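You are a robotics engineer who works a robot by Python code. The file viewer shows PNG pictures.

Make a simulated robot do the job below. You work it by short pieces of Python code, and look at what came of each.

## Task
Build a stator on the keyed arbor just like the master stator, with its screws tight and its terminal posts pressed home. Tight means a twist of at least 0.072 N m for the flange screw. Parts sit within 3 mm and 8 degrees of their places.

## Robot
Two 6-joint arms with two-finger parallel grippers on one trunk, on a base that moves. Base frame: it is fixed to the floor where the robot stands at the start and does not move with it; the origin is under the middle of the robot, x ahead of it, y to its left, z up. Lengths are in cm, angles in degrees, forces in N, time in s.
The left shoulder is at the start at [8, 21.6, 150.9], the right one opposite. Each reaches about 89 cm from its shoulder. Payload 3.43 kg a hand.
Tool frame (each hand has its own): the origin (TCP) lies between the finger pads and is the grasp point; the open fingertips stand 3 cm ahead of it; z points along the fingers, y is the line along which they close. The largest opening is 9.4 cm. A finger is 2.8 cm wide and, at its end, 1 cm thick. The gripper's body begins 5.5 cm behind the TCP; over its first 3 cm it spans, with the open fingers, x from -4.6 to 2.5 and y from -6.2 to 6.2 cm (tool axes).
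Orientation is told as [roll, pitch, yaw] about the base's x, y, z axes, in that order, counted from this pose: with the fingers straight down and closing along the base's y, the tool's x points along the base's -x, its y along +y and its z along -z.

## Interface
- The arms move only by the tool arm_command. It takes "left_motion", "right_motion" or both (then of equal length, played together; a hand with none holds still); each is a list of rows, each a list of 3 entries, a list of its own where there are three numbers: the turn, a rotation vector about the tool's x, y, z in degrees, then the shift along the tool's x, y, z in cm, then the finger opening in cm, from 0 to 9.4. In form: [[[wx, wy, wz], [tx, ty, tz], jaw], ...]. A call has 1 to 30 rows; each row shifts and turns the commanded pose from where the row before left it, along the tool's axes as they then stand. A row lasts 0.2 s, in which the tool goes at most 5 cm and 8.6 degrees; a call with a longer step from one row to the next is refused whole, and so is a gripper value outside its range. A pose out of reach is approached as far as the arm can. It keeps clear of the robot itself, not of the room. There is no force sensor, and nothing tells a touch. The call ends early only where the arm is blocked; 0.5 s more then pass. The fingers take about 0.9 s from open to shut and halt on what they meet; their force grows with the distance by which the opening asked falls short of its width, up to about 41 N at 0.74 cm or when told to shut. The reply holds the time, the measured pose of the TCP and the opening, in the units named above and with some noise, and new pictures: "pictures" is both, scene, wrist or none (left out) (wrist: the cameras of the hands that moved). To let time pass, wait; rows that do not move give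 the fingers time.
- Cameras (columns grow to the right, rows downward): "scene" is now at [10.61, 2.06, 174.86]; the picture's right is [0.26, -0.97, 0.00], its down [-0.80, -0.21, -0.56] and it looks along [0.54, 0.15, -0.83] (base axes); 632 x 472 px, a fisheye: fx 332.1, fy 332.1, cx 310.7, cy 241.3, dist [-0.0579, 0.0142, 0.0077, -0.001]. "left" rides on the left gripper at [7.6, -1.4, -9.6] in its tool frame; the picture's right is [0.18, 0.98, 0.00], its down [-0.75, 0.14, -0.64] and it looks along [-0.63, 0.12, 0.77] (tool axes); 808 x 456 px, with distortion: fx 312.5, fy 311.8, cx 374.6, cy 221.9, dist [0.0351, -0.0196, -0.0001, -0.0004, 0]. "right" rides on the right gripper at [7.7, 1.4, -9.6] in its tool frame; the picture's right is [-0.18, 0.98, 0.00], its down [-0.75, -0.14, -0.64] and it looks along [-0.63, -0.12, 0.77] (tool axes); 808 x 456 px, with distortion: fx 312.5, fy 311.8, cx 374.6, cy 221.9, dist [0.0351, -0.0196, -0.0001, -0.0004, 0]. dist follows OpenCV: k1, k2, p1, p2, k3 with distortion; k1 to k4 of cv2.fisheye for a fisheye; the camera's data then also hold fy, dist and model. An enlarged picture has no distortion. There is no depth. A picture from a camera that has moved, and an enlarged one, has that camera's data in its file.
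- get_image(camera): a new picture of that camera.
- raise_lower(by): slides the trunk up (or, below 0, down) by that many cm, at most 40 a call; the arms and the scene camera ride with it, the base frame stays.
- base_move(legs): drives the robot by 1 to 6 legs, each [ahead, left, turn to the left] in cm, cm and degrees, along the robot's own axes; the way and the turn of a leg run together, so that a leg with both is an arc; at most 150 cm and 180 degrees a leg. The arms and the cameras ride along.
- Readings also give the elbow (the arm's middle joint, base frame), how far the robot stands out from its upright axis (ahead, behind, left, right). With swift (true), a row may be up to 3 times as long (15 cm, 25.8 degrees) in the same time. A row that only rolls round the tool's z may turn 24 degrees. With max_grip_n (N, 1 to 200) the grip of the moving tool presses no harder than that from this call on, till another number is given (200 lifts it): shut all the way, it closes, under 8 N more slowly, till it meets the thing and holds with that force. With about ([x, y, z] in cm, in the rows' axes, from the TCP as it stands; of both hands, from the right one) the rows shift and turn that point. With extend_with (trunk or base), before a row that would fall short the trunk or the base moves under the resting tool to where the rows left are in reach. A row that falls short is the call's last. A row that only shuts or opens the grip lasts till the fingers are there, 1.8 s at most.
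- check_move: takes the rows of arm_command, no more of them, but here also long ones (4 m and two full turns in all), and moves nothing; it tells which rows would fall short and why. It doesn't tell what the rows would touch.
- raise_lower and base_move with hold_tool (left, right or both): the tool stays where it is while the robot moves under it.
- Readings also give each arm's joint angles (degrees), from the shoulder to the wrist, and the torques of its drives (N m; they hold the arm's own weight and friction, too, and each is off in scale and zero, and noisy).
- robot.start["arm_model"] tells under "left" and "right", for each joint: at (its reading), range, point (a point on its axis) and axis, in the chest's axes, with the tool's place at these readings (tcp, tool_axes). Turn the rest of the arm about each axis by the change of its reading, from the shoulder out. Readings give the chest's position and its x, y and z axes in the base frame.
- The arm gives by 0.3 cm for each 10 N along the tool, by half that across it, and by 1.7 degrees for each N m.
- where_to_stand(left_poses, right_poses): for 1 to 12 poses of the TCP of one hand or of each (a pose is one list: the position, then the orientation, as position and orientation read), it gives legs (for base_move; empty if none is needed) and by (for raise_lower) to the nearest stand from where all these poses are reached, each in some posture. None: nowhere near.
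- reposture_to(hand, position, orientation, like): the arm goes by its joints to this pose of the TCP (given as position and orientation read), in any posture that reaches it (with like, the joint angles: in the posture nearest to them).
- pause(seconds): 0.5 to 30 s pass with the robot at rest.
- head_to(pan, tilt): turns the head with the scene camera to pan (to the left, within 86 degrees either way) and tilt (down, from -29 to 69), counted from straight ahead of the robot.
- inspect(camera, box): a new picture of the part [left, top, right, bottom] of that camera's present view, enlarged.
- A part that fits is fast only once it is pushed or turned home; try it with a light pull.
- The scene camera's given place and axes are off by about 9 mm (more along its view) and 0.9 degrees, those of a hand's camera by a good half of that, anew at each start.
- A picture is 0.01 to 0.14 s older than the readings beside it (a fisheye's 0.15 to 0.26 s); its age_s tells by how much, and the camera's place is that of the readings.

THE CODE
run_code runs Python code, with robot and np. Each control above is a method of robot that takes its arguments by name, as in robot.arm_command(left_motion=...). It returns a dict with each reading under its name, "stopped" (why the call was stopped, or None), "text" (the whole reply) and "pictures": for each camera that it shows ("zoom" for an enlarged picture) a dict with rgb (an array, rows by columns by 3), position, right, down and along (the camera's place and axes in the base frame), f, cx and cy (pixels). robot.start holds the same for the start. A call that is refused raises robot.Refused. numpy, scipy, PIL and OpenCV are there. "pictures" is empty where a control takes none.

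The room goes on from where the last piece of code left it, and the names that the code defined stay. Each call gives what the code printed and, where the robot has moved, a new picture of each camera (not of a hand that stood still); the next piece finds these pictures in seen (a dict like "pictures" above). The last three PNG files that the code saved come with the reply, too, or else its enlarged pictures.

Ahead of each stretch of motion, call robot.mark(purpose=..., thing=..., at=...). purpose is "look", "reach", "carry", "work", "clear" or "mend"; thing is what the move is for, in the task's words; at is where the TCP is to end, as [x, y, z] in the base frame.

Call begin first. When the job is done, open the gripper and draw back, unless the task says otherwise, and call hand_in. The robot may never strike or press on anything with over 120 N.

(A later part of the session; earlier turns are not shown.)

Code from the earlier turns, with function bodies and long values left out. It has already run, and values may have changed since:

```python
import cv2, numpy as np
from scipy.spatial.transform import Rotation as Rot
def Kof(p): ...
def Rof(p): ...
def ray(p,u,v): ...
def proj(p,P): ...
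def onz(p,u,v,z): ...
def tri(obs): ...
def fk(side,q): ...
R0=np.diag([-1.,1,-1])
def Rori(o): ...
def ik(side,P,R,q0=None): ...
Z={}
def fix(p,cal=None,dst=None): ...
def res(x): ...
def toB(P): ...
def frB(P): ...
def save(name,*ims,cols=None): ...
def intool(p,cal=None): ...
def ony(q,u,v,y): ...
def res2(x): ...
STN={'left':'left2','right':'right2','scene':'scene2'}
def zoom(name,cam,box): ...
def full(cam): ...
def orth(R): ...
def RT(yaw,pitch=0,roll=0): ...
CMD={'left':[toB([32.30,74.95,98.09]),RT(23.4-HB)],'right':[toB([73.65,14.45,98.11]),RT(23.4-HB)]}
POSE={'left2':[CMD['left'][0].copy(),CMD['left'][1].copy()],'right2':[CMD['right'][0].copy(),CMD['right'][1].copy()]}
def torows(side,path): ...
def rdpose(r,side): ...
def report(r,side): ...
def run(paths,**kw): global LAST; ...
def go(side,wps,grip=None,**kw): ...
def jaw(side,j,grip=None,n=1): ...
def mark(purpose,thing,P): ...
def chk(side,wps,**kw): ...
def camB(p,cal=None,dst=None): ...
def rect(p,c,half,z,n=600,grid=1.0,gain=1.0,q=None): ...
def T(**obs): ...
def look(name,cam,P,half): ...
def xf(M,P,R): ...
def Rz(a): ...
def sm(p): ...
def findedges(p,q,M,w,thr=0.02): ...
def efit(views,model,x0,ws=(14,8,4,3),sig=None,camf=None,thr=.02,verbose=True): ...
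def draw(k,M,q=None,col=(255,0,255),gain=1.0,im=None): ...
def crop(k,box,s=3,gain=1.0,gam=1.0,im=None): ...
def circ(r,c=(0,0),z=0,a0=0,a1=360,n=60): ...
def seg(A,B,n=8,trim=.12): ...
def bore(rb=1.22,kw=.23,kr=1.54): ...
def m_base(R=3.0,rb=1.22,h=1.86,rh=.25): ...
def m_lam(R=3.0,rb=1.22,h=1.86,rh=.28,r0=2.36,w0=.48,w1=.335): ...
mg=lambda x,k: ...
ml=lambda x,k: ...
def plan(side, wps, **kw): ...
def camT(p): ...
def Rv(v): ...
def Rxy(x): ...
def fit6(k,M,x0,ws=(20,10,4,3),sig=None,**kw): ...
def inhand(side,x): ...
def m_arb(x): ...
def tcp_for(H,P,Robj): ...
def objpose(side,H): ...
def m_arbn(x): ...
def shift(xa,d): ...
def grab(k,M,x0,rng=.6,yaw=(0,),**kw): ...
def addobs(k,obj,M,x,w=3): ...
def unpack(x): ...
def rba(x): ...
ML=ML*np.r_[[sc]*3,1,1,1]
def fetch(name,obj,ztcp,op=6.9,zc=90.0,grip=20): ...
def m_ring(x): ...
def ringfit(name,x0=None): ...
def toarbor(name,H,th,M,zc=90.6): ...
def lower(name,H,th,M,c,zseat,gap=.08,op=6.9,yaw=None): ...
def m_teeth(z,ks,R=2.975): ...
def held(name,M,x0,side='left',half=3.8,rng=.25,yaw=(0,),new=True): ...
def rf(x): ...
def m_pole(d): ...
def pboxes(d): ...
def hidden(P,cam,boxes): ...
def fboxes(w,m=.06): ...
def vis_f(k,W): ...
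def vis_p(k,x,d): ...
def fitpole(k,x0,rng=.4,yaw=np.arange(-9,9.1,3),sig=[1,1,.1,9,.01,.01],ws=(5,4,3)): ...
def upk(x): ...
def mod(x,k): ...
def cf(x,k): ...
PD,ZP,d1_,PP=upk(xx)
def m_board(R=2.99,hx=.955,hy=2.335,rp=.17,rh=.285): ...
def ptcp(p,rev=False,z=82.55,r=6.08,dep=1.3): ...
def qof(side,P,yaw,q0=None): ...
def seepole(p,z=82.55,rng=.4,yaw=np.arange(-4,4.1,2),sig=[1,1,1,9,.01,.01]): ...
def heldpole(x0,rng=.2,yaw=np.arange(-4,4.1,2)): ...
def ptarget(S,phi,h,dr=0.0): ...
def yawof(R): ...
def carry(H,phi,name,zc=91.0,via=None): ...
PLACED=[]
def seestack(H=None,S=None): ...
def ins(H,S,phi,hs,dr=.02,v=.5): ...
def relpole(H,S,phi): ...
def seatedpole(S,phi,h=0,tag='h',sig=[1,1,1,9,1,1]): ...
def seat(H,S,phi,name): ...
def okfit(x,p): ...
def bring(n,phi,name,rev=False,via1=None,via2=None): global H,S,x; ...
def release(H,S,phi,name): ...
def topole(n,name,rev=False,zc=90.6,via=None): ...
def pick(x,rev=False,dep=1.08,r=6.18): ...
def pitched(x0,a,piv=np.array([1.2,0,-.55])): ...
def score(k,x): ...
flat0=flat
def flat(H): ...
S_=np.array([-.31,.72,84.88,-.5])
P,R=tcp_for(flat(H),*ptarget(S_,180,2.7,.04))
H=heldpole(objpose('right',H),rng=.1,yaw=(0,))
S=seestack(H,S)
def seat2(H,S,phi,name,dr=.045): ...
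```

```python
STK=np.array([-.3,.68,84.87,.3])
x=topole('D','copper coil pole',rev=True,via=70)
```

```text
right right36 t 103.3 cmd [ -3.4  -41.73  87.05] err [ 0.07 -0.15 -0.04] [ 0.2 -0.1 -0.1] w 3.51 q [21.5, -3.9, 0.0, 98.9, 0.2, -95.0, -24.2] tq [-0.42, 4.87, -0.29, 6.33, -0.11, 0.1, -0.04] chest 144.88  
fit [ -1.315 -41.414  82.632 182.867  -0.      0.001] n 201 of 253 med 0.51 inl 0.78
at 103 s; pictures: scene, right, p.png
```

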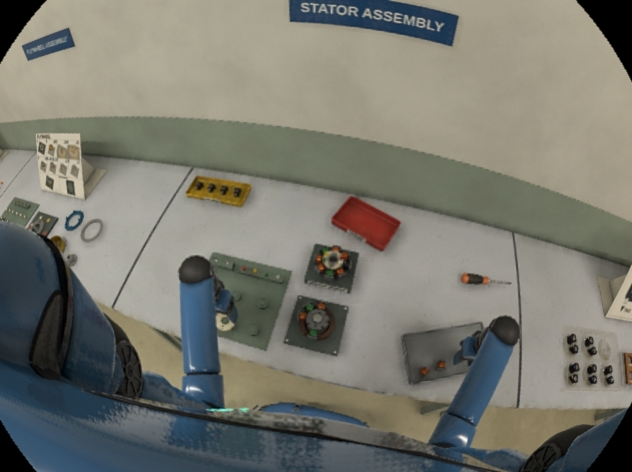

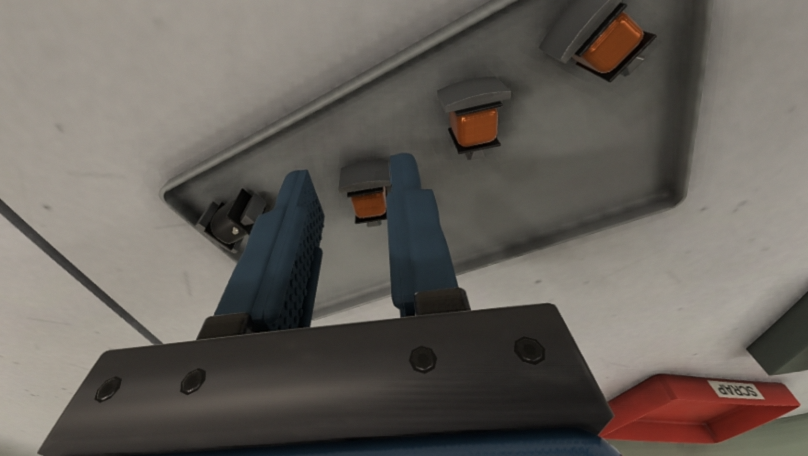

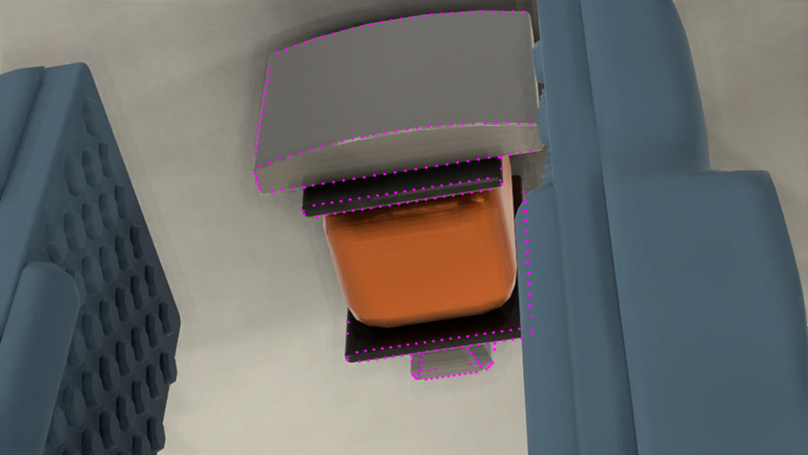

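```python
look('r36_B','right',(-4.76,-36.19,82),2.3); look('r36_A','right',(-7.37,-31.39,82),2.3)
def flat(H):
    if np.degrees(np.arccos(-H[1][2,2]))>2: return H
    return flat0(H)
def seestack(H=None,S=None,allslots=False):
    S=STK if S is None else S
    k=STN['right']+'s'; look(k,'right',S[:3],3.7); q=camB(Z[k]); W=xf(ML,S[:3],Rz(S[3]))
    m=vis_f(k,W)&~hidden(W[:,:3],q['position'],[(np.r_[S[:2]-1.05,S[2]-1],np.r_[S[:2]+1.05,S[2]+1.1])])&(np.linalg.norm(ML[:,:2],axis=1)>1.58)
    xs=[objpose('right',H)] if H is not None else []
    xs+=[np.r_[ptarget(S,ph,0)[0],S[3]+ph,0,0] for ph in PLACED]
    for x in xs:
        R=Rxy(x);m&=~hidden((W[:,:3]-x[:3])@R,(q['position']-x[:3])@R,pboxes(PD))
    M=ML[m]; x=fit6(k,M,grab(k,M,S,rng=.35),ws=(4,3,2.5),sig=[1,1,1,3,.2,.2]); save('s',draw(k,xf(M,x[:3],Rxy(x)),gain=1.5)); return x
H=pick(x,rev=True)
if abs(LAST['right_width']-2.6)<.08:
    carry(H,-135,'copper coil pole')
    H=heldpole(objpose('right',H),rng=.1,yaw=(0,)); S=seestack(H); relpole(H,S,-135)
```

```text
right right37 t 104.6 cmd [ -3.49 -41.52  84.53] err [ 0.08 -0.13 -0.01] [ 0.1  0.  -0.3] w 3.51 q [21.0, -4.1, 0.0, 94.7, 0.1, -90.6, -23.9] tq [-0.04, 4.73, -0.44, 5.72, -0.05, 0.16, 0.0] chest 144.88  
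right right38 t 105.6 cmd [ -3.49 -41.52  84.53] err [ 0.08 -0.13 -0.06] [ 0.1  0.  -0.3] w 2.61 q [21.0, -4.1, 0.0, 94.6, 0.1, -90.5, -23.9] tq [-0.04, 5.1, -0.26, 6.04, -0.03, 0.03, -0.01] chest 144.88  
fit [ -1.207 -41.453  82.571 181.92   -0.536   0.425] n 135 of 182 med 0.25 inl 0.79
in hand [-2.285 -0.044  1.955] [  0.699   0.808 179.05 ]
right right39 t 108.7 cmd [-4.73 -3.78 89.68] err [ 0.09 -0.03  0.23] [-0.1  0.2 -0.2] w 2.61 q [-41.4, 5.8, 0.0, 93.1, 0.0, -98.9, -5.0] tq [0.1, 7.34, -0.59, 5.93, 0.01, 0.14, -0.03] chest 144.88  
fit [  -3.091   -2.154   87.694 -134.8     -0.718   -0.012] n 130 of 180 med 0.29 inl 0.76
in hand [-2.307 -0.053  1.981] [  0.791   0.796 178.948]
fit [-0.192  0.768 84.647  0.358 -0.01  -0.008] n 69 of 76 med 0.18 inl 1.0
pole vs slot: radial,tangential,height [ 0.115 -0.01   3.047] yaw -0.16 tilt [-0.72 -0.01]
at 109 s; pictures: scene, right, h.png, s.png
```

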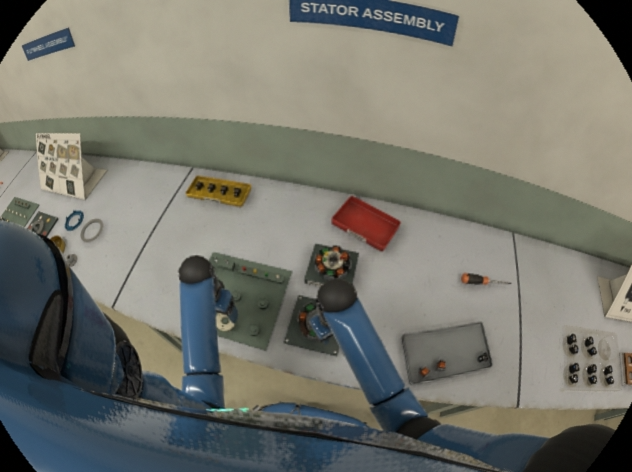

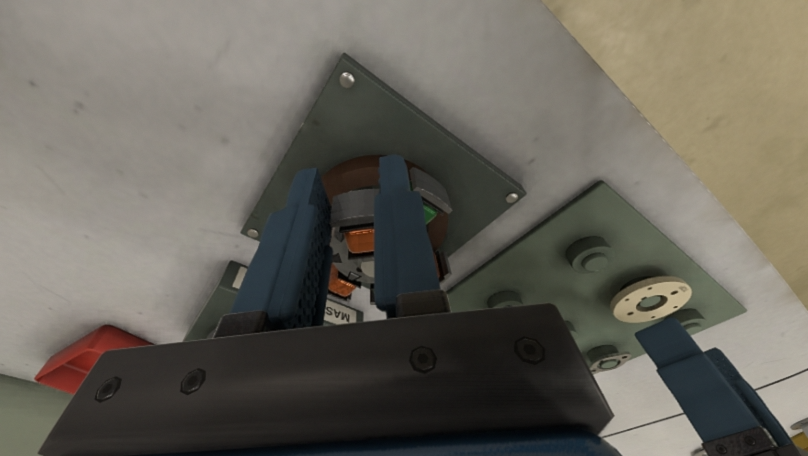

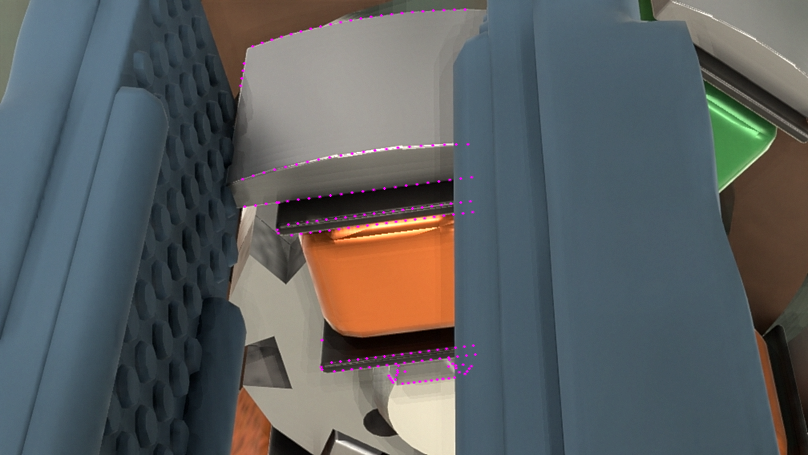

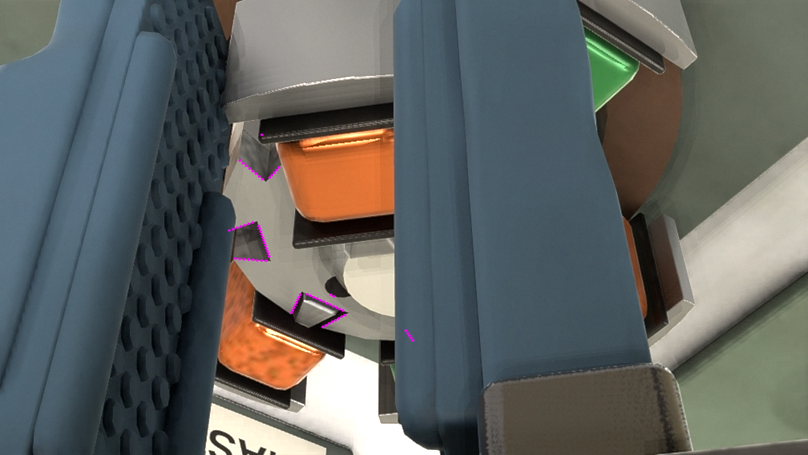

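```python
_fb=fboxes
def fboxes(w,m=.06):
    o=_fb(w,m)
    for s in(1,-1):
        y=sorted([s*(w/2-.16),s*(w/2+.5)]);o.append((np.array([-1.62,y[0],-6]),np.array([1.62,y[1],1.6])))
    return o
x0=objpose('right',H); x0[4:]=0
for k,xi in (('right39h',x0),('right38h',np.array([-1.207,-41.453,82.571,181.92,0,0])),('right36p',np.array([-1.315,-41.414,82.632,182.867,0,0]))):
    for sg in (.01,3):
        xx_,W=fitpole(k,xi,rng=.1,yaw=(0,),sig=[1,1,1,9,sg,sg],ws=(4,3,2.5)); P_,R_=POSE[Z[k]['st']]; print('   tool',R_.T@(xx_[:3]-P_))
        if k=='right39h' and sg==.01: save('h',draw(k,W,gain=1.2)); Hb=inhand('right',xx_)
for k,xi in (('r36_B',[-4.86,-36.0,82.6,185]),('r36_A',[-7.47,-31.2,82.6,-128])):
    xx_,W=fitpole(k,xi,rng=.3,yaw=(0,),sig=[1,1,1,9,.01,.01],ws=(4,3,2.5))
zoom('r39_fx','right',[225,40,535,260])
```

```text
fit [  -3.089   -2.165   87.692 -134.294   -0.       0.   ] n 123 of 148 med 0.52 inl 0.72
   tool [-2.301 -0.063  1.983]
fit [  -3.094   -2.155   87.692 -134.751   -0.658   -0.261] n 129 of 148 med 0.54 inl 0.78
   tool [-2.305 -0.052  1.983]
fit [ -1.269 -41.441  82.651 182.308  -0.      0.   ] n 117 of 148 med 0.32 inl 0.72
   tool [-2.224 -0.029  1.875]
fit [ -1.209 -41.446  82.572 182.267  -0.424   0.496] n 119 of 148 med 0.31 inl 0.85
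   tool [-2.283 -0.037  1.954]
fit [ -1.329 -41.41   82.654 182.856  -0.      0.001] n 195 of 222 med 0.45 inl 0.79
   tool [-2.084  0.224  4.396]
fit [ -1.317 -41.413  82.632 182.677  -0.503   0.34 ] n 194 of 222 med 0.26 inl 0.9
   tool [-2.096  0.221  4.418]
fit [ -4.857 -36.008  82.617 185.35   -0.      0.001] n 243 of 291 med 0.42 inl 0.77
fit [  -7.442  -31.151   82.475 -127.893   -0.       0.   ] n 220 of 290 med 0.49 inl 0.76
at 109 s; pictures: h.png
```

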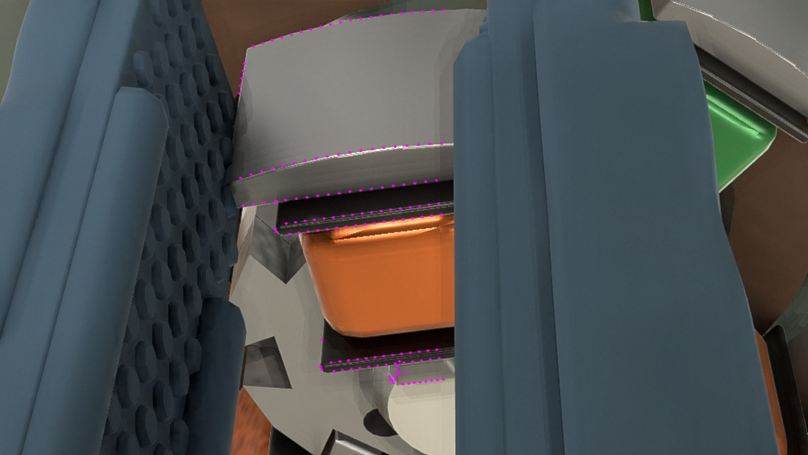

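```python
H=(np.array([-2.255,-.043,1.925]),R0@Rz(179.2))
S_=S.copy(); S_[2]+=.05
ins(H,S_,-135,(2.55,),dr=.07,v=.4)
S=seestack(H,S); e=relpole(H,S,-135)
```

```text
right right40 t 109.5 cmd [-4.65 -3.72 89.17] err [-0.03 -0.13  0.12] [-0.1  0.3 -0.2] w 2.61 q [-41.4, 5.8, 0.0, 91.9, 0.0, -97.9, -5.0] tq [-0.04, 7.58, -0.38, 6.51, -0.06, 0.11, -0.03] chest 144.88  
fit [-0.143  0.78  84.738  0.273 -0.013 -0.018] n 65 of 65 med 0.14 inl 1.0
pole vs slot: radial,tangential,height [ 0.113 -0.02   2.509] yaw 0.09 tilt [0. 0.]
at 110 s; pictures: scene, right, s.png
```

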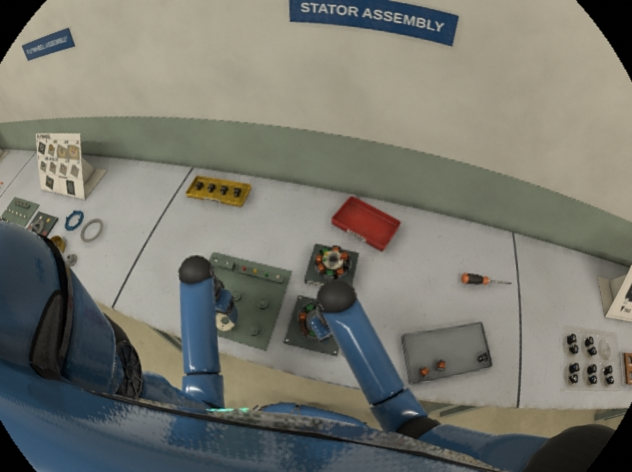

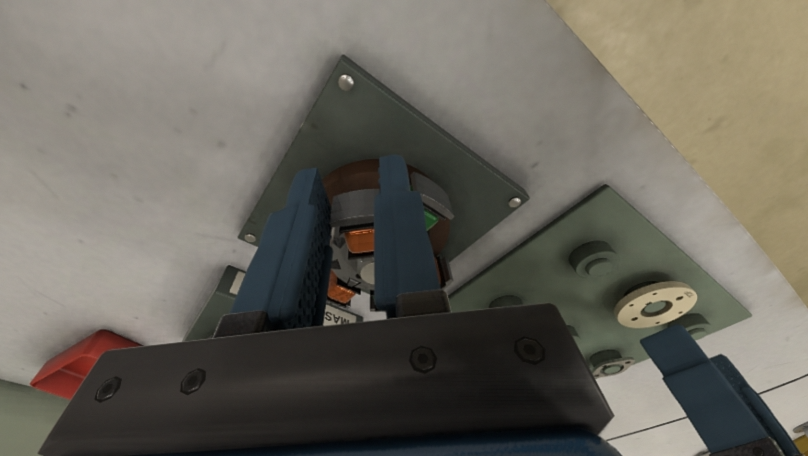

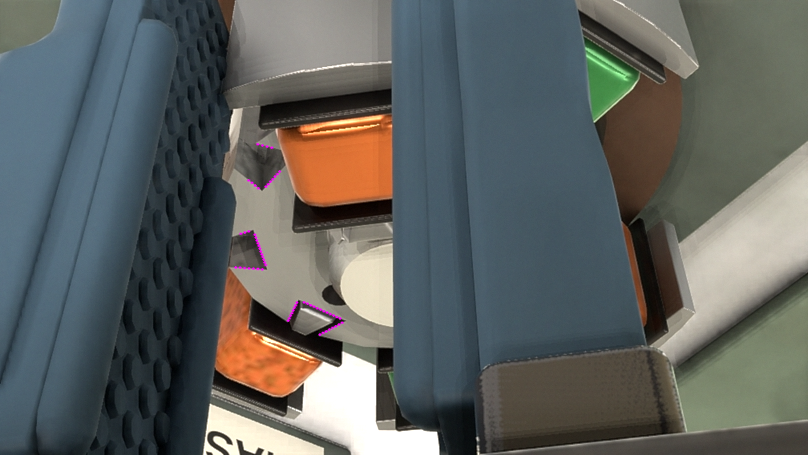

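```python
def shiftpx(k1,k2,M,H):
    "has the held part moved in the grip? fit both pictures the same way"
    out=[]
    for k in(k1,k2):
        P_,R_=POSE[Z[k]['st']];Ro=R_@H[1];a=np.degrees(np.arctan2(Ro[1,0],Ro[0,0]));x0=np.r_[P_+R_@H[0],a,0,0]
        Mv=m_pole(PD)[vis_p(k,x0,PD)];x=fit6(k,Mv,x0,ws=(8,5,4,3),sig=[1,1,1,9,9,9],verbose=False);out.append(np.r_[R_.T@(x[:3]-P_),x[3]-a,x[4:]])
    print('moved in grip',(out[1]-out[0]).round(2));return out[1]-out[0]
ins(H,S,-135,(1.75,),dr=.07,v=.25)
S2=seestack(H,S); ex=relpole(H,S2,-135)
k=STN['right']+'h'; look(k,'right',objpose('right',H)[:3]-[0,0,.6],2.2); d=shiftpx('right39h',k,None,H)
```

```text
right right41 t 111.1 cmd [-4.6  -3.71 88.41] err [ 0.   -0.03 -0.02] [-0.1  0.3 -0.1] w 2.61 q [-41.4, 5.9, 0.0, 90.4, 0.0, -96.4, -5.1] tq [-0.04, 7.86, -0.23, 6.18, -0.1, 0.11, -0.05] chest 144.88  
fit [-0.16   0.777 84.805  0.225 -0.019 -0.03 ] n 74 of 74 med 0.12 inl 1.0
pole vs slot: radial,tangential,height [0.056 0.013 1.683] yaw 0.05 tilt [0. 0.]
moved in grip [ 0.03  0.01 -0.03  0.25  0.15 -0.21]
at 111 s; pictures: scene, right, s.png
```

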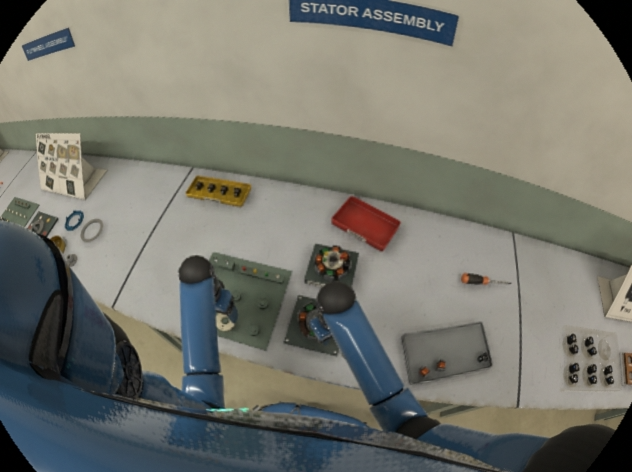

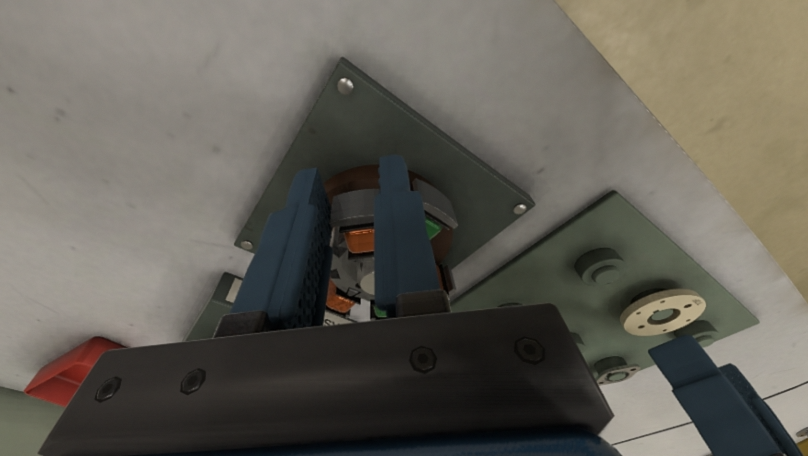

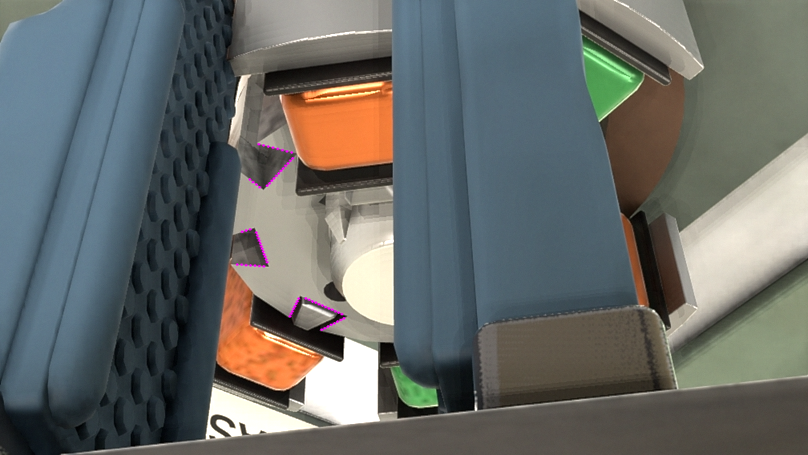

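```python
def finish_rev(H,S,phi,name,k0):
    ins(H,S,phi,(-.1,),dr=.05,v=.45)
    S2=seestack(H,S); ex=relpole(H,S2,phi)
    k=STN['right']+'h'; look(k,'right',objpose('right',H)[:3]-[0,0,.6],2.2); d=shiftpx(k0,k,None,H)
    if ex[2]>.1 or abs(d[4:]).max()>1.5: print('NOT HOME'); return False
    mark('clear',name,CMD['right'][0]+[0,0,4]); jaw('right',3.05); PLACED.append(phi); return True
ok=finish_rev(H,S2,-135,'copper coil pole','right39h')
```

```text
right right42 t 112.4 cmd [-4.61 -3.69 86.63] err [ 0.06 -0.15  0.27] [-0.1  0.2 -0. ] w 2.61 q [-41.5, 6.0, 0.0, 87.3, 0.0, -93.3, -5.0] tq [0.11, 6.88, -0.54, 5.82, 0.0, 0.62, -0.07] chest 144.88  
fit [-0.19   0.743 84.705 -0.467 -0.037 -0.027] n 61 of 62 med 0.14 inl 1.0
pole vs slot: radial,tangential,height [0.005 0.046 0.   ] yaw 0.69 tilt [0. 0.]
moved in grip [ 0.03  0.01 -0.03  0.3   0.38 -0.24]
right right43 t 113.2 cmd [-4.61 -3.69 86.63] err [ 0.   -0.14  0.07] [-0.   0.1 -0. ] w 3.02 q [-41.5, 5.8, 0.0, 87.3, 0.0, -93.1, -4.9] tq [0.11, 7.47, -0.32, 6.17, -0.11, -0.09, -0.02] chest 144.87
at 113 s; pictures: scene, right, s.png
```

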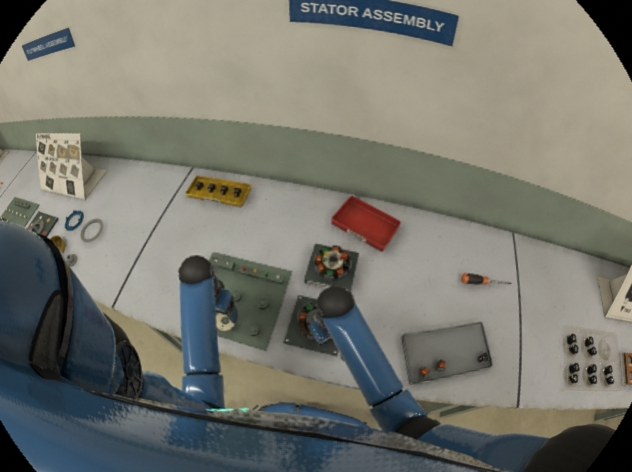

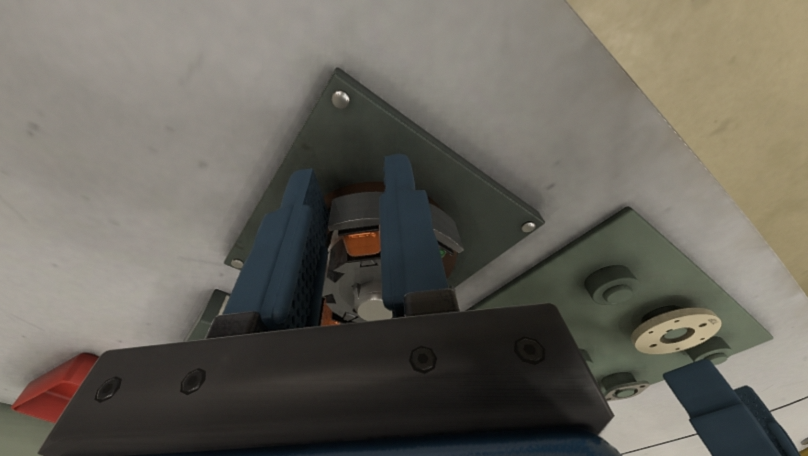

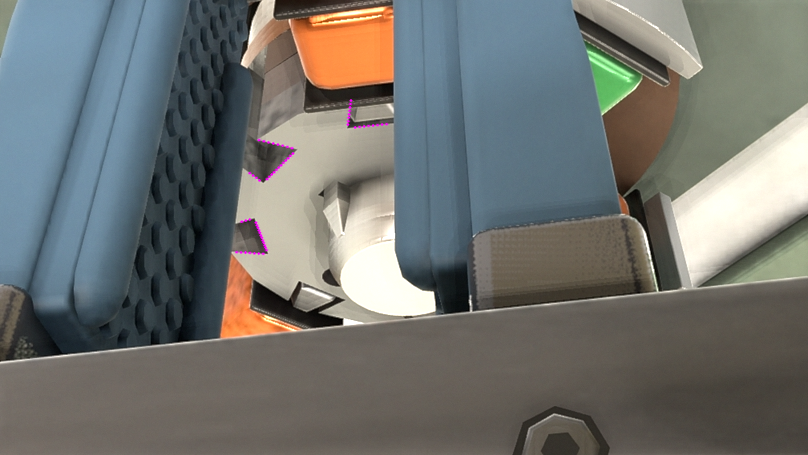

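```python
PP['B']=np.array([-4.84,-36.03,185.3]); PP['A']=np.array([-7.43,-31.18,-127.9]); STK=np.array([-.28,.68,84.85,0])
x=topole('B','copper coil pole',rev=True)
if okfit(x,PP['B']):
    P,y=ptcp([x[0],x[1],x[3]],True,.5*(x[2]+82.58),r=6.13,dep=1.08)
    go('right',[(P+[0,0,1.7],y),(P,y)],v=1.2,blend=.3)
    k=STN['right']+'p'; look(k,'right',(x[0],x[1],82),2.2); xx_,W=fitpole(k,x,rng=.2,yaw=(0,),sig=[1,1,1,9,.01,.01],ws=(4,3,2.5)); print(inhand('right',xx_)[0])
    jaw('right',0,grip=35); H=heldpole(xx_); kB=STN['right']+'h'
    xx_,W=fitpole(kB,np.r_[objpose('right',H)[:4],0,0],rng=.05,yaw=(0,),sig=[1,1,1,9,.01,.01],ws=(4,3,2.5)); Hb=inhand('right',xx_); print(Hb[0])
```

```text
right right44 t 116.1 cmd [ -7.01 -36.23  87.05] err [-0.02  0.08  0.15] [-0.1  0.3 -0.1] w 3.48 q [13.0, -12.2, 0.0, 107.1, -0.1, -95.2, -18.5] tq [-0.28, 3.26, -0.38, 5.88, -0.14, 0.15, 0.02] chest 144.88  
fit [ -4.688 -36.304  82.443 185.084  -0.     -0.   ] n 240 of 284 med 0.31 inl 0.87
right right45 t 117.6 cmd [ -6.81 -36.49  84.43] err [-0.07 -0.05 -0.02] [-0.2  0.3  0.1] w 3.48 q [13.7, -11.4, 0.0, 101.6, -0.2, -90.5, -19.3] tq [-0.29, 3.37, -0.17, 5.8, -0.06, 0.14, 0.0] chest 144.88  
fit [ -4.705 -36.123  82.462 184.878  -0.      0.001] n 166 of 215 med 0.35 inl 0.86
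[-2.129  0.181  1.97 ]
right right46 t 118.5 cmd [ -6.81 -36.49  84.43] err [-0.08 -0.06 -0.07] [ 0.  -0.2 -0.3] w 2.61 q [13.9, -11.6, 0.0, 101.8, 0.1, -90.0, -19.0] tq [0.02, 3.58, -0.13, 6.76, -0.04, 0.05, -0.07] chest 144.88  
fit [ -4.646 -36.273  82.521 187.679  -0.293   0.123] n 117 of 145 med 0.28 inl 0.82
in hand [-2.174  0.027  1.91 ] [  -0.239   -0.43  -177.405]
fit [  -4.653  -36.276   82.53  -172.18    -0.       0.   ] n 115 of 143 med 0.32 inl 0.79
[-2.168  0.025  1.901]
at 119 s; pictures: scene, right, p.png, h.png
```

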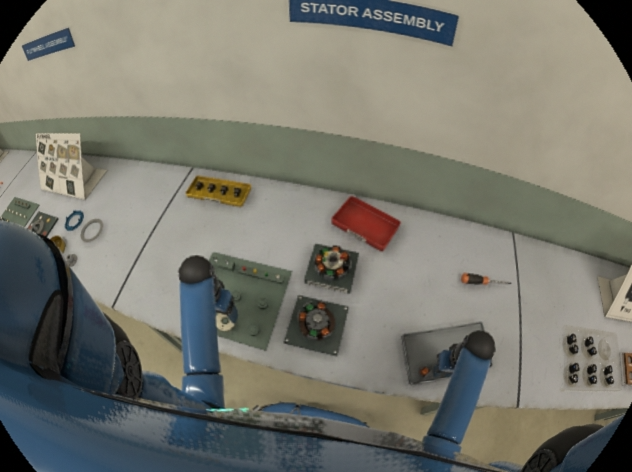

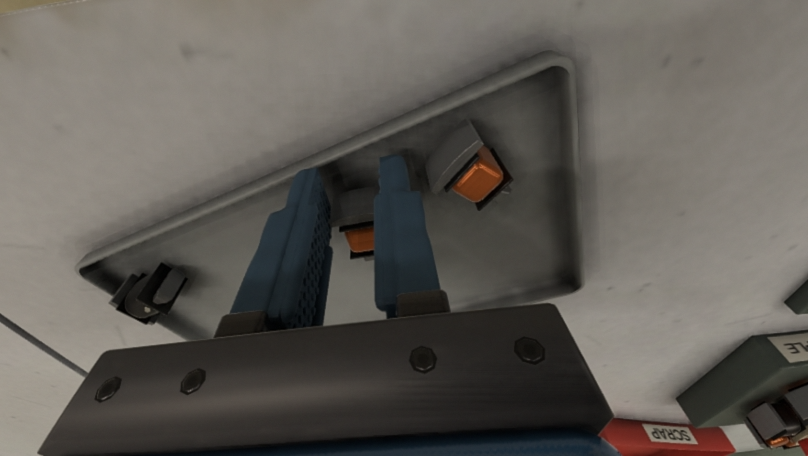

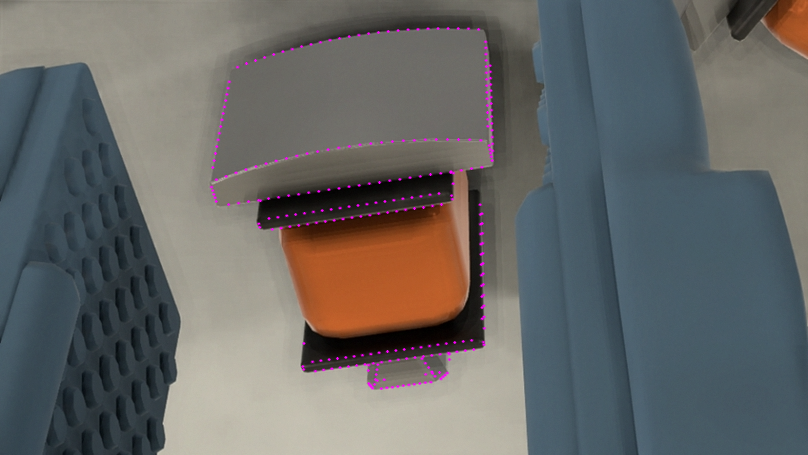

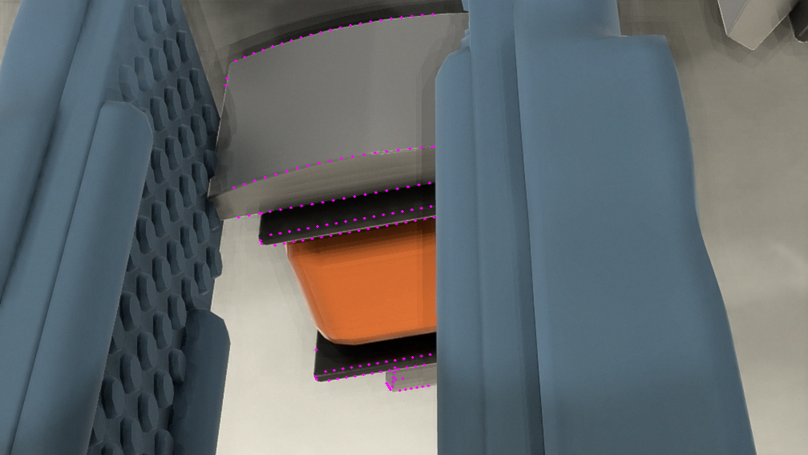

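```python
H=(np.array([-2.17,.026,1.905]),R0@Rz(182.7))
carry(H,135,'copper coil pole')
H2=heldpole(objpose('right',H),rng=.1,yaw=(0,)); kB2=STN['right']+'h'; shiftpx(kB,kB2,None,H); S=seestack(H); relpole(H,S,135)
```

```text
right right47 t 121.8 cmd [-4.59  5.1  89.6 ] err [ 0.16 -0.02  0.05] [-0.2  0.1  0.1] w 2.61 q [-49.8, 16.4, 0.0, 78.6, 0.0, -95.2, 97.0] tq [0.11, 9.56, -0.32, 6.68, -0.02, -0.01, -0.07] chest 144.88  
fit [ -3.091   3.493  87.684 134.57   -0.408   0.641] n 118 of 143 med 0.4 inl 0.75
in hand [-2.193  0.029  1.921] [  -0.224   -1.158 -177.727]
moved in grip [-0.01  0.    0.01 -0.1   0.09  0.45]
fit [-0.244  0.49  84.683 -0.493 -0.001  0.002] n 66 of 66 med 0.15 inl 1.0
pole vs slot: radial,tangential,height [ 0.161 -0.073  3.017] yaw 0.49 tilt [0. 0.]
at 122 s; pictures: scene, right, h.png, s.png
```

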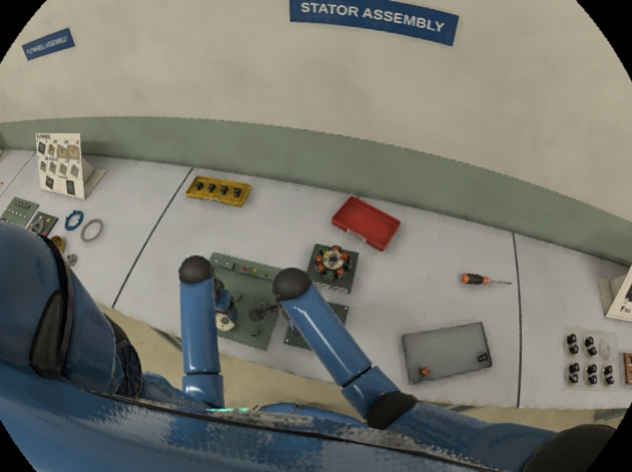

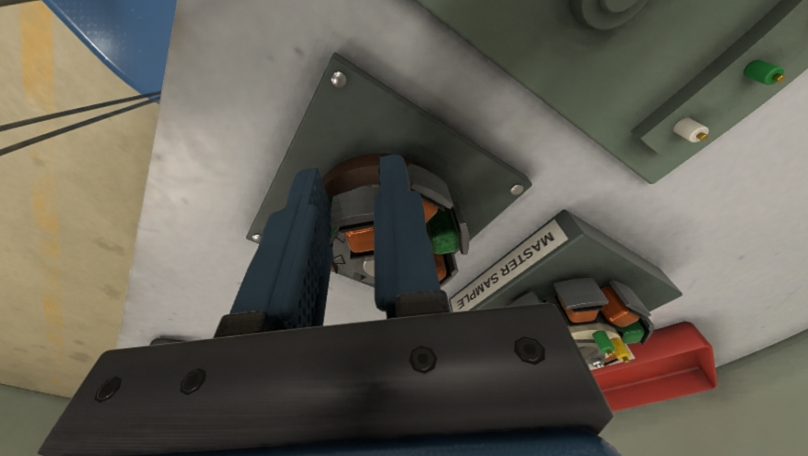

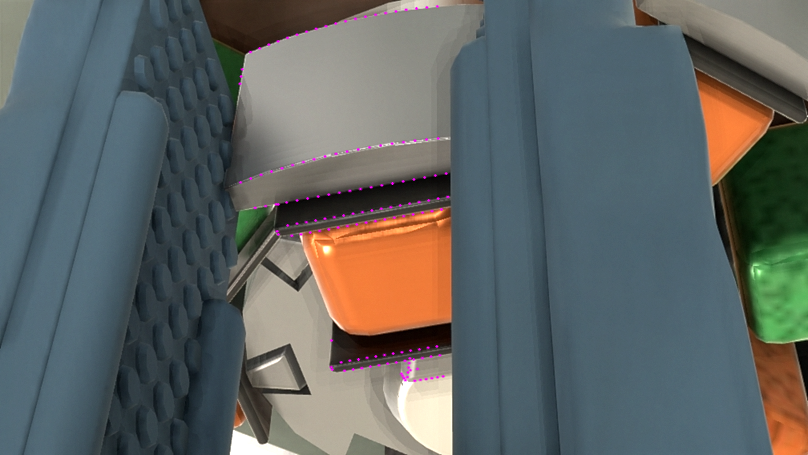

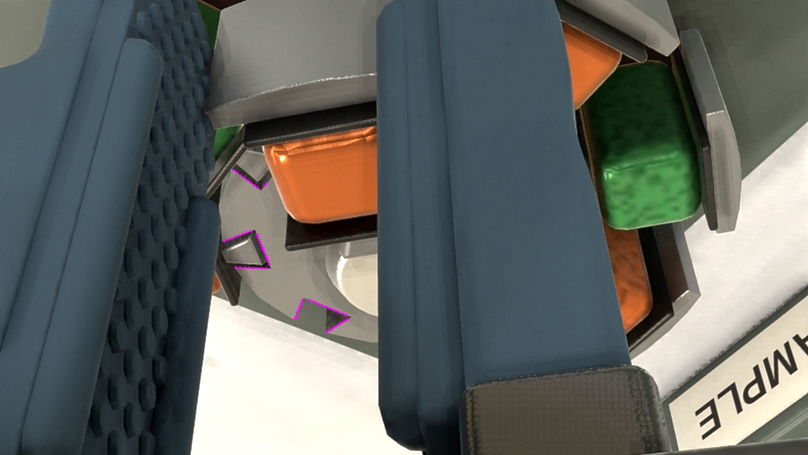

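```python
H=(np.array([-2.165,.028,1.895]),R0@Rz(182.5))
def approach(H,S,phi,dr=.06,tolr=.075,tolt=.05):
    S_=S.copy(); S_[2]=.6*S[2]+.4*84.85
    ins(H,S_,phi,(2.55,),dr=dr,v=.4)
    S=seestack(H,S); e=relpole(H,S,phi); return S,abs(e[0]-dr)<tolr and abs(e[1])<tolt
S,ok=approach(H,S,135,dr=.07)
if ok:
    ins(H,S,135,(1.75,),dr=.07,v=.25)
    S2=seestack(H,S); ex=relpole(H,S2,135)
    k=STN['right']+'h'; look(k,'right',objpose('right',H)[:3]-[0,0,.6],2.2); d=shiftpx(kB2,k,None,H)
```

```text
right right48 t 122.7 cmd [-4.57  4.98 89.19] err [ 0.03 -0.15  0.05] [-0.2  0.2 -0. ] w 2.61 q [-49.6, 16.3, 0.0, 77.8, 0.1, -94.4, 97.4] tq [0.17, 10.06, -0.36, 6.64, -0.08, 0.14, -0.08] chest 144.88  
fit [-0.196  0.527 84.778 -0.327 -0.003 -0.003] n 70 of 70 med 0.15 inl 1.0
pole vs slot: radial,tangential,height [0.077 0.048 2.522] yaw -0.17 tilt [0. 0.]
right right49 t 124.0 cmd [-4.53  5.01 88.42] err [ 0.06 -0.06  0.18] [-0.1  0.1 -0.1] w 2.61 q [-49.6, 16.5, 0.0, 76.3, 0.1, -93.1, 97.3] tq [0.21, 9.38, -0.39, 6.54, -0.08, 0.06, -0.04] chest 144.88  
fit [-0.229  0.484 84.694 -0.275 -0.001 -0.   ] n 87 of 91 med 0.13 inl 0.97
pole vs slot: radial,tangential,height [ 0.077 -0.057  1.834] yaw -0.05 tilt [0. 0.]
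moved in grip [ 0.04  0.01 -0.05  0.19  0.06 -0.41]
at 124 s; pictures: scene, right, s.png
```

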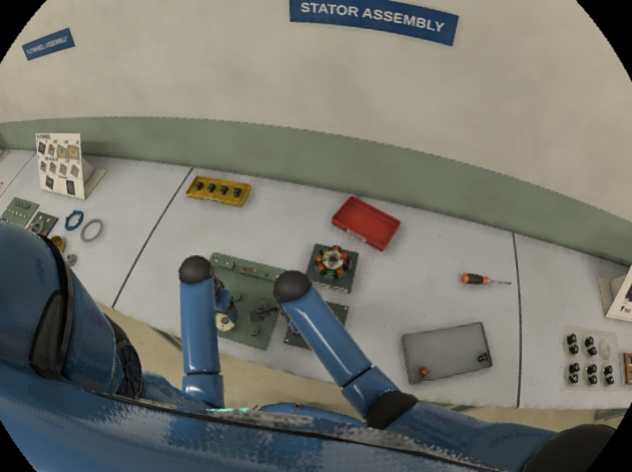

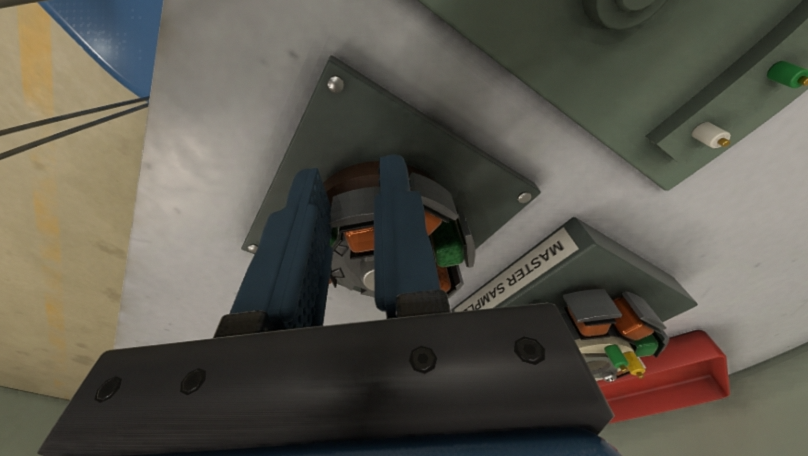

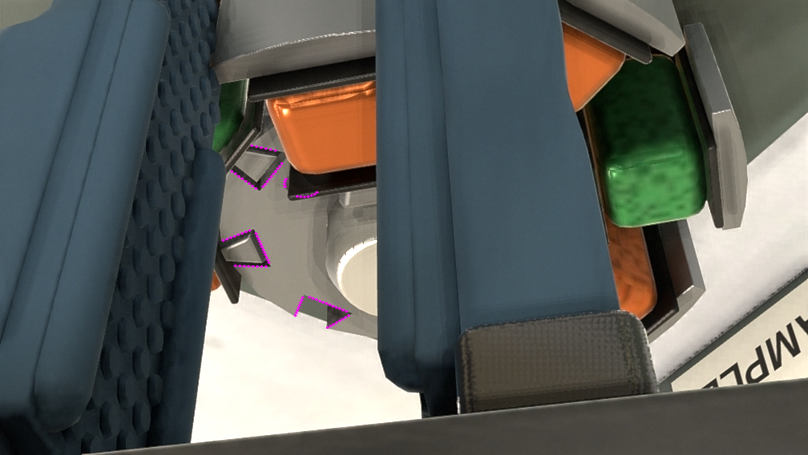

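```python
Sm=.3*S+.7*S2; Sm[2]=84.76
ins(H,Sm,135,(1.2,),dr=.05,v=.3)
S3=seestack(H,S2); ex=relpole(H,S3,135)
k=STN['right']+'h'; look(k,'right',objpose('right',H)[:3]-[0,0,.6],2.2); d=shiftpx(kB2,k,None,H)
if abs(d[4:]).max()<1.3 and ex[2]<1.4:
    S3[2]=.5*(S3[2]+84.78); ok=finish_rev(H,S3,135,'copper coil pole',kB2)
```

```text
right right50 t 125.0 cmd [-4.54  4.96 87.86] err [0.08 0.04 0.02] [-0.2  0.2 -0.2] w 2.61 q [-49.6, 16.5, 0.0, 75.3, 0.1, -92.1, 97.4] tq [-0.18, 10.19, -0.25, 6.56, -0.07, 0.11, -0.03] chest 144.88  
fit [-0.19   0.465 84.685 -0.092 -0.004  0.001] n 108 of 110 med 0.1 inl 1.0
pole vs slot: radial,tangential,height [ 0.093 -0.016  1.275] yaw -0.2 tilt [0. 0.]
moved in grip [ 0.03  0.01 -0.04  0.01 -0.14 -0.2 ]
right right51 t 126.5 cmd [-4.53  4.91 86.53] err [0.06 0.03 0.3 ] [ 0.2 -0.1 -0. ] w 2.61 q [-49.5, 16.5, 0.0, 73.2, 0.1, -89.6, 96.9] tq [0.78, 8.62, -0.44, 5.72, -0.47, -0.01, 0.04] chest 144.88  
fit [-0.219  0.497 84.625 -0.341 -0.021  0.021] n 100 of 100 med 0.21 inl 1.0
pole vs slot: radial,tangential,height [0.007 0.02  0.007] yaw 0.25 tilt [0. 0.]
moved in grip [ 0.03  0.01 -0.04  0.1  -0.05 -0.36]
right right52 t 127.4 cmd [-4.53  4.91 86.53] err [ 0.15 -0.01  0.1 ] [ 0.1 -0.  -0. ] w 3.29 q [-49.5, 16.5, 0.0, 73.0, 0.1, -89.4, 96.8] tq [-0.01, 9.98, -0.42, 6.16, -0.07, 0.02, 0.02] chest 144.88
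at 127 s; pictures: scene, right, s.png
```

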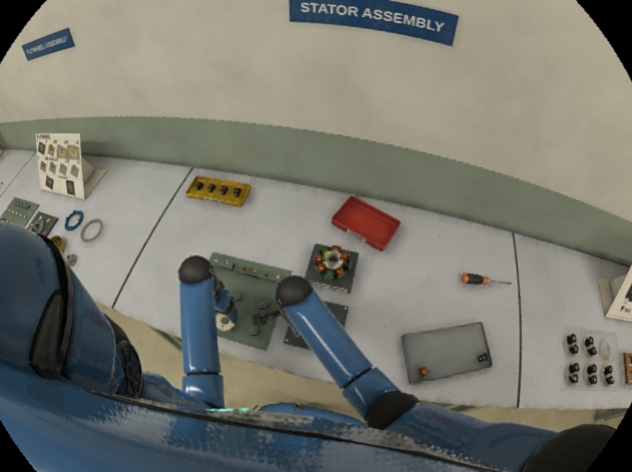

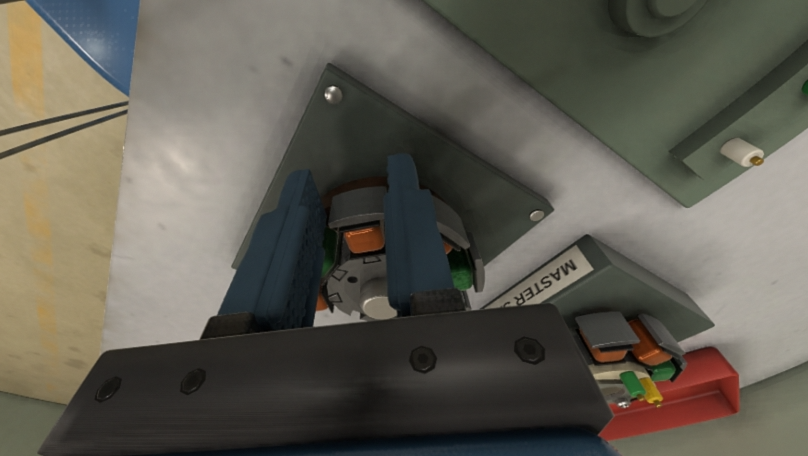

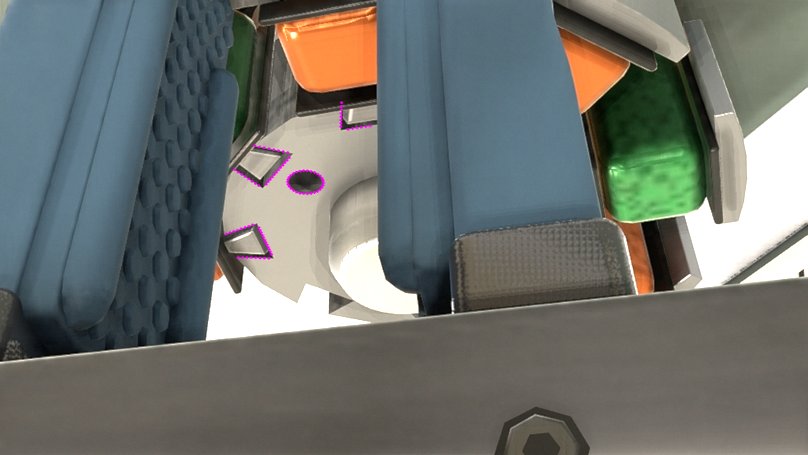

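```python
STK=np.array([-.3,.66,84.87,0]); PP['A']=np.array([-7.38,-31.28,-127.9])
def flat(H): return flat0(H)
if bring('A',-45,'copper coil pole'): S,ok=approach(H,S,-45,dr=.045); print(ok)
```

```text
right right53 t 130.4 cmd [ -8.72 -33.    87.05] err [ 0.02 -0.16  0.01] [ 0.1  0.  -0.1] w 3.52 q [7.6, -15.7, 0.0, 109.7, 0.2, -94.1, 120.2] tq [-0.21, 2.23, -0.35, 6.42, -0.11, 0.22, 0.02] chest 144.88  
fit [  -7.55   -31.281   82.618 -127.999    0.      -0.   ] n 235 of 312 med 0.45 inl 0.76
right right54 t 131.7 cmd [ -8.89 -33.    84.52] err [-0.05  0.01  0.03] [0.  0.  0.1] w 3.52 q [7.3, -15.7, 0.0, 105.3, 0.0, -89.7, 120.3] tq [-0.16, 2.33, -0.41, 6.15, -0.04, 0.15, -0.06] chest 144.88  
right right55 t 132.7 cmd [ -8.89 -33.    84.52] err [-0.04  0.02  0.  ] [0.  0.  0.1] w 2.59 q [7.3, -15.6, 0.0, 105.2, 0.0, -89.7, 120.3] tq [0.28, 2.48, -0.48, 6.52, 0.0, 0.02, -0.05] chest 144.88  
fit [  -7.593  -31.346   82.582 -129.035    0.38    -0.516] n 212 of 254 med 0.35 inl 0.79
in hand [2.102 0.006 1.937] [ 0.167  0.618 -1.037]
right right56 t 135.9 cmd [ 4.04 -3.63 89.66] err [-0.03 -0.13  0.19] [-0.1 -0.2  0.1] w 2.59 q [-34.5, 17.1, 0.0, 77.9, -0.1, -94.8, 78.1] tq [0.31, 10.24, -0.33, 5.99, 0.02, 0.13, -0.04] chest 144.88  
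fit [  2.537  -2.183  87.679 -45.033   0.137   0.553] n 212 of 254 med 0.33 inl 0.83
in hand [2.086 0.001 1.978] [-0.29   0.491 -1.069]
fit [-0.218  0.604 84.693 -0.258  0.011  0.043] n 218 of 280 med 0.19 inl 0.98
pole vs slot: radial,tangential,height [-0.081 -0.005  2.986] yaw 0.22 tilt [0.14 0.55]
right right57 t 136.8 cmd [ 4.12 -3.72 89.28] err [ 0.11 -0.01  0.1 ] [-0.1 -0.1  0.2] w 2.59 q [-34.4, 17.2, 0.0, 76.8, -0.1, -93.9, 78.0] tq [0.17, 10.06, -0.32, 6.23, -0.02, 0.12, -0.08] chest 144.88  
fit [-0.255  0.603 84.799 -0.411  0.02   0.086] n 212 of 280 med 0.18 inl 0.99
pole vs slot: radial,tangential,height [0.071 0.037 2.507] yaw 0.15 tilt [0.14 0.55]
True
at 137 s; pictures: scene, right, p.png, h.png, s.png
```

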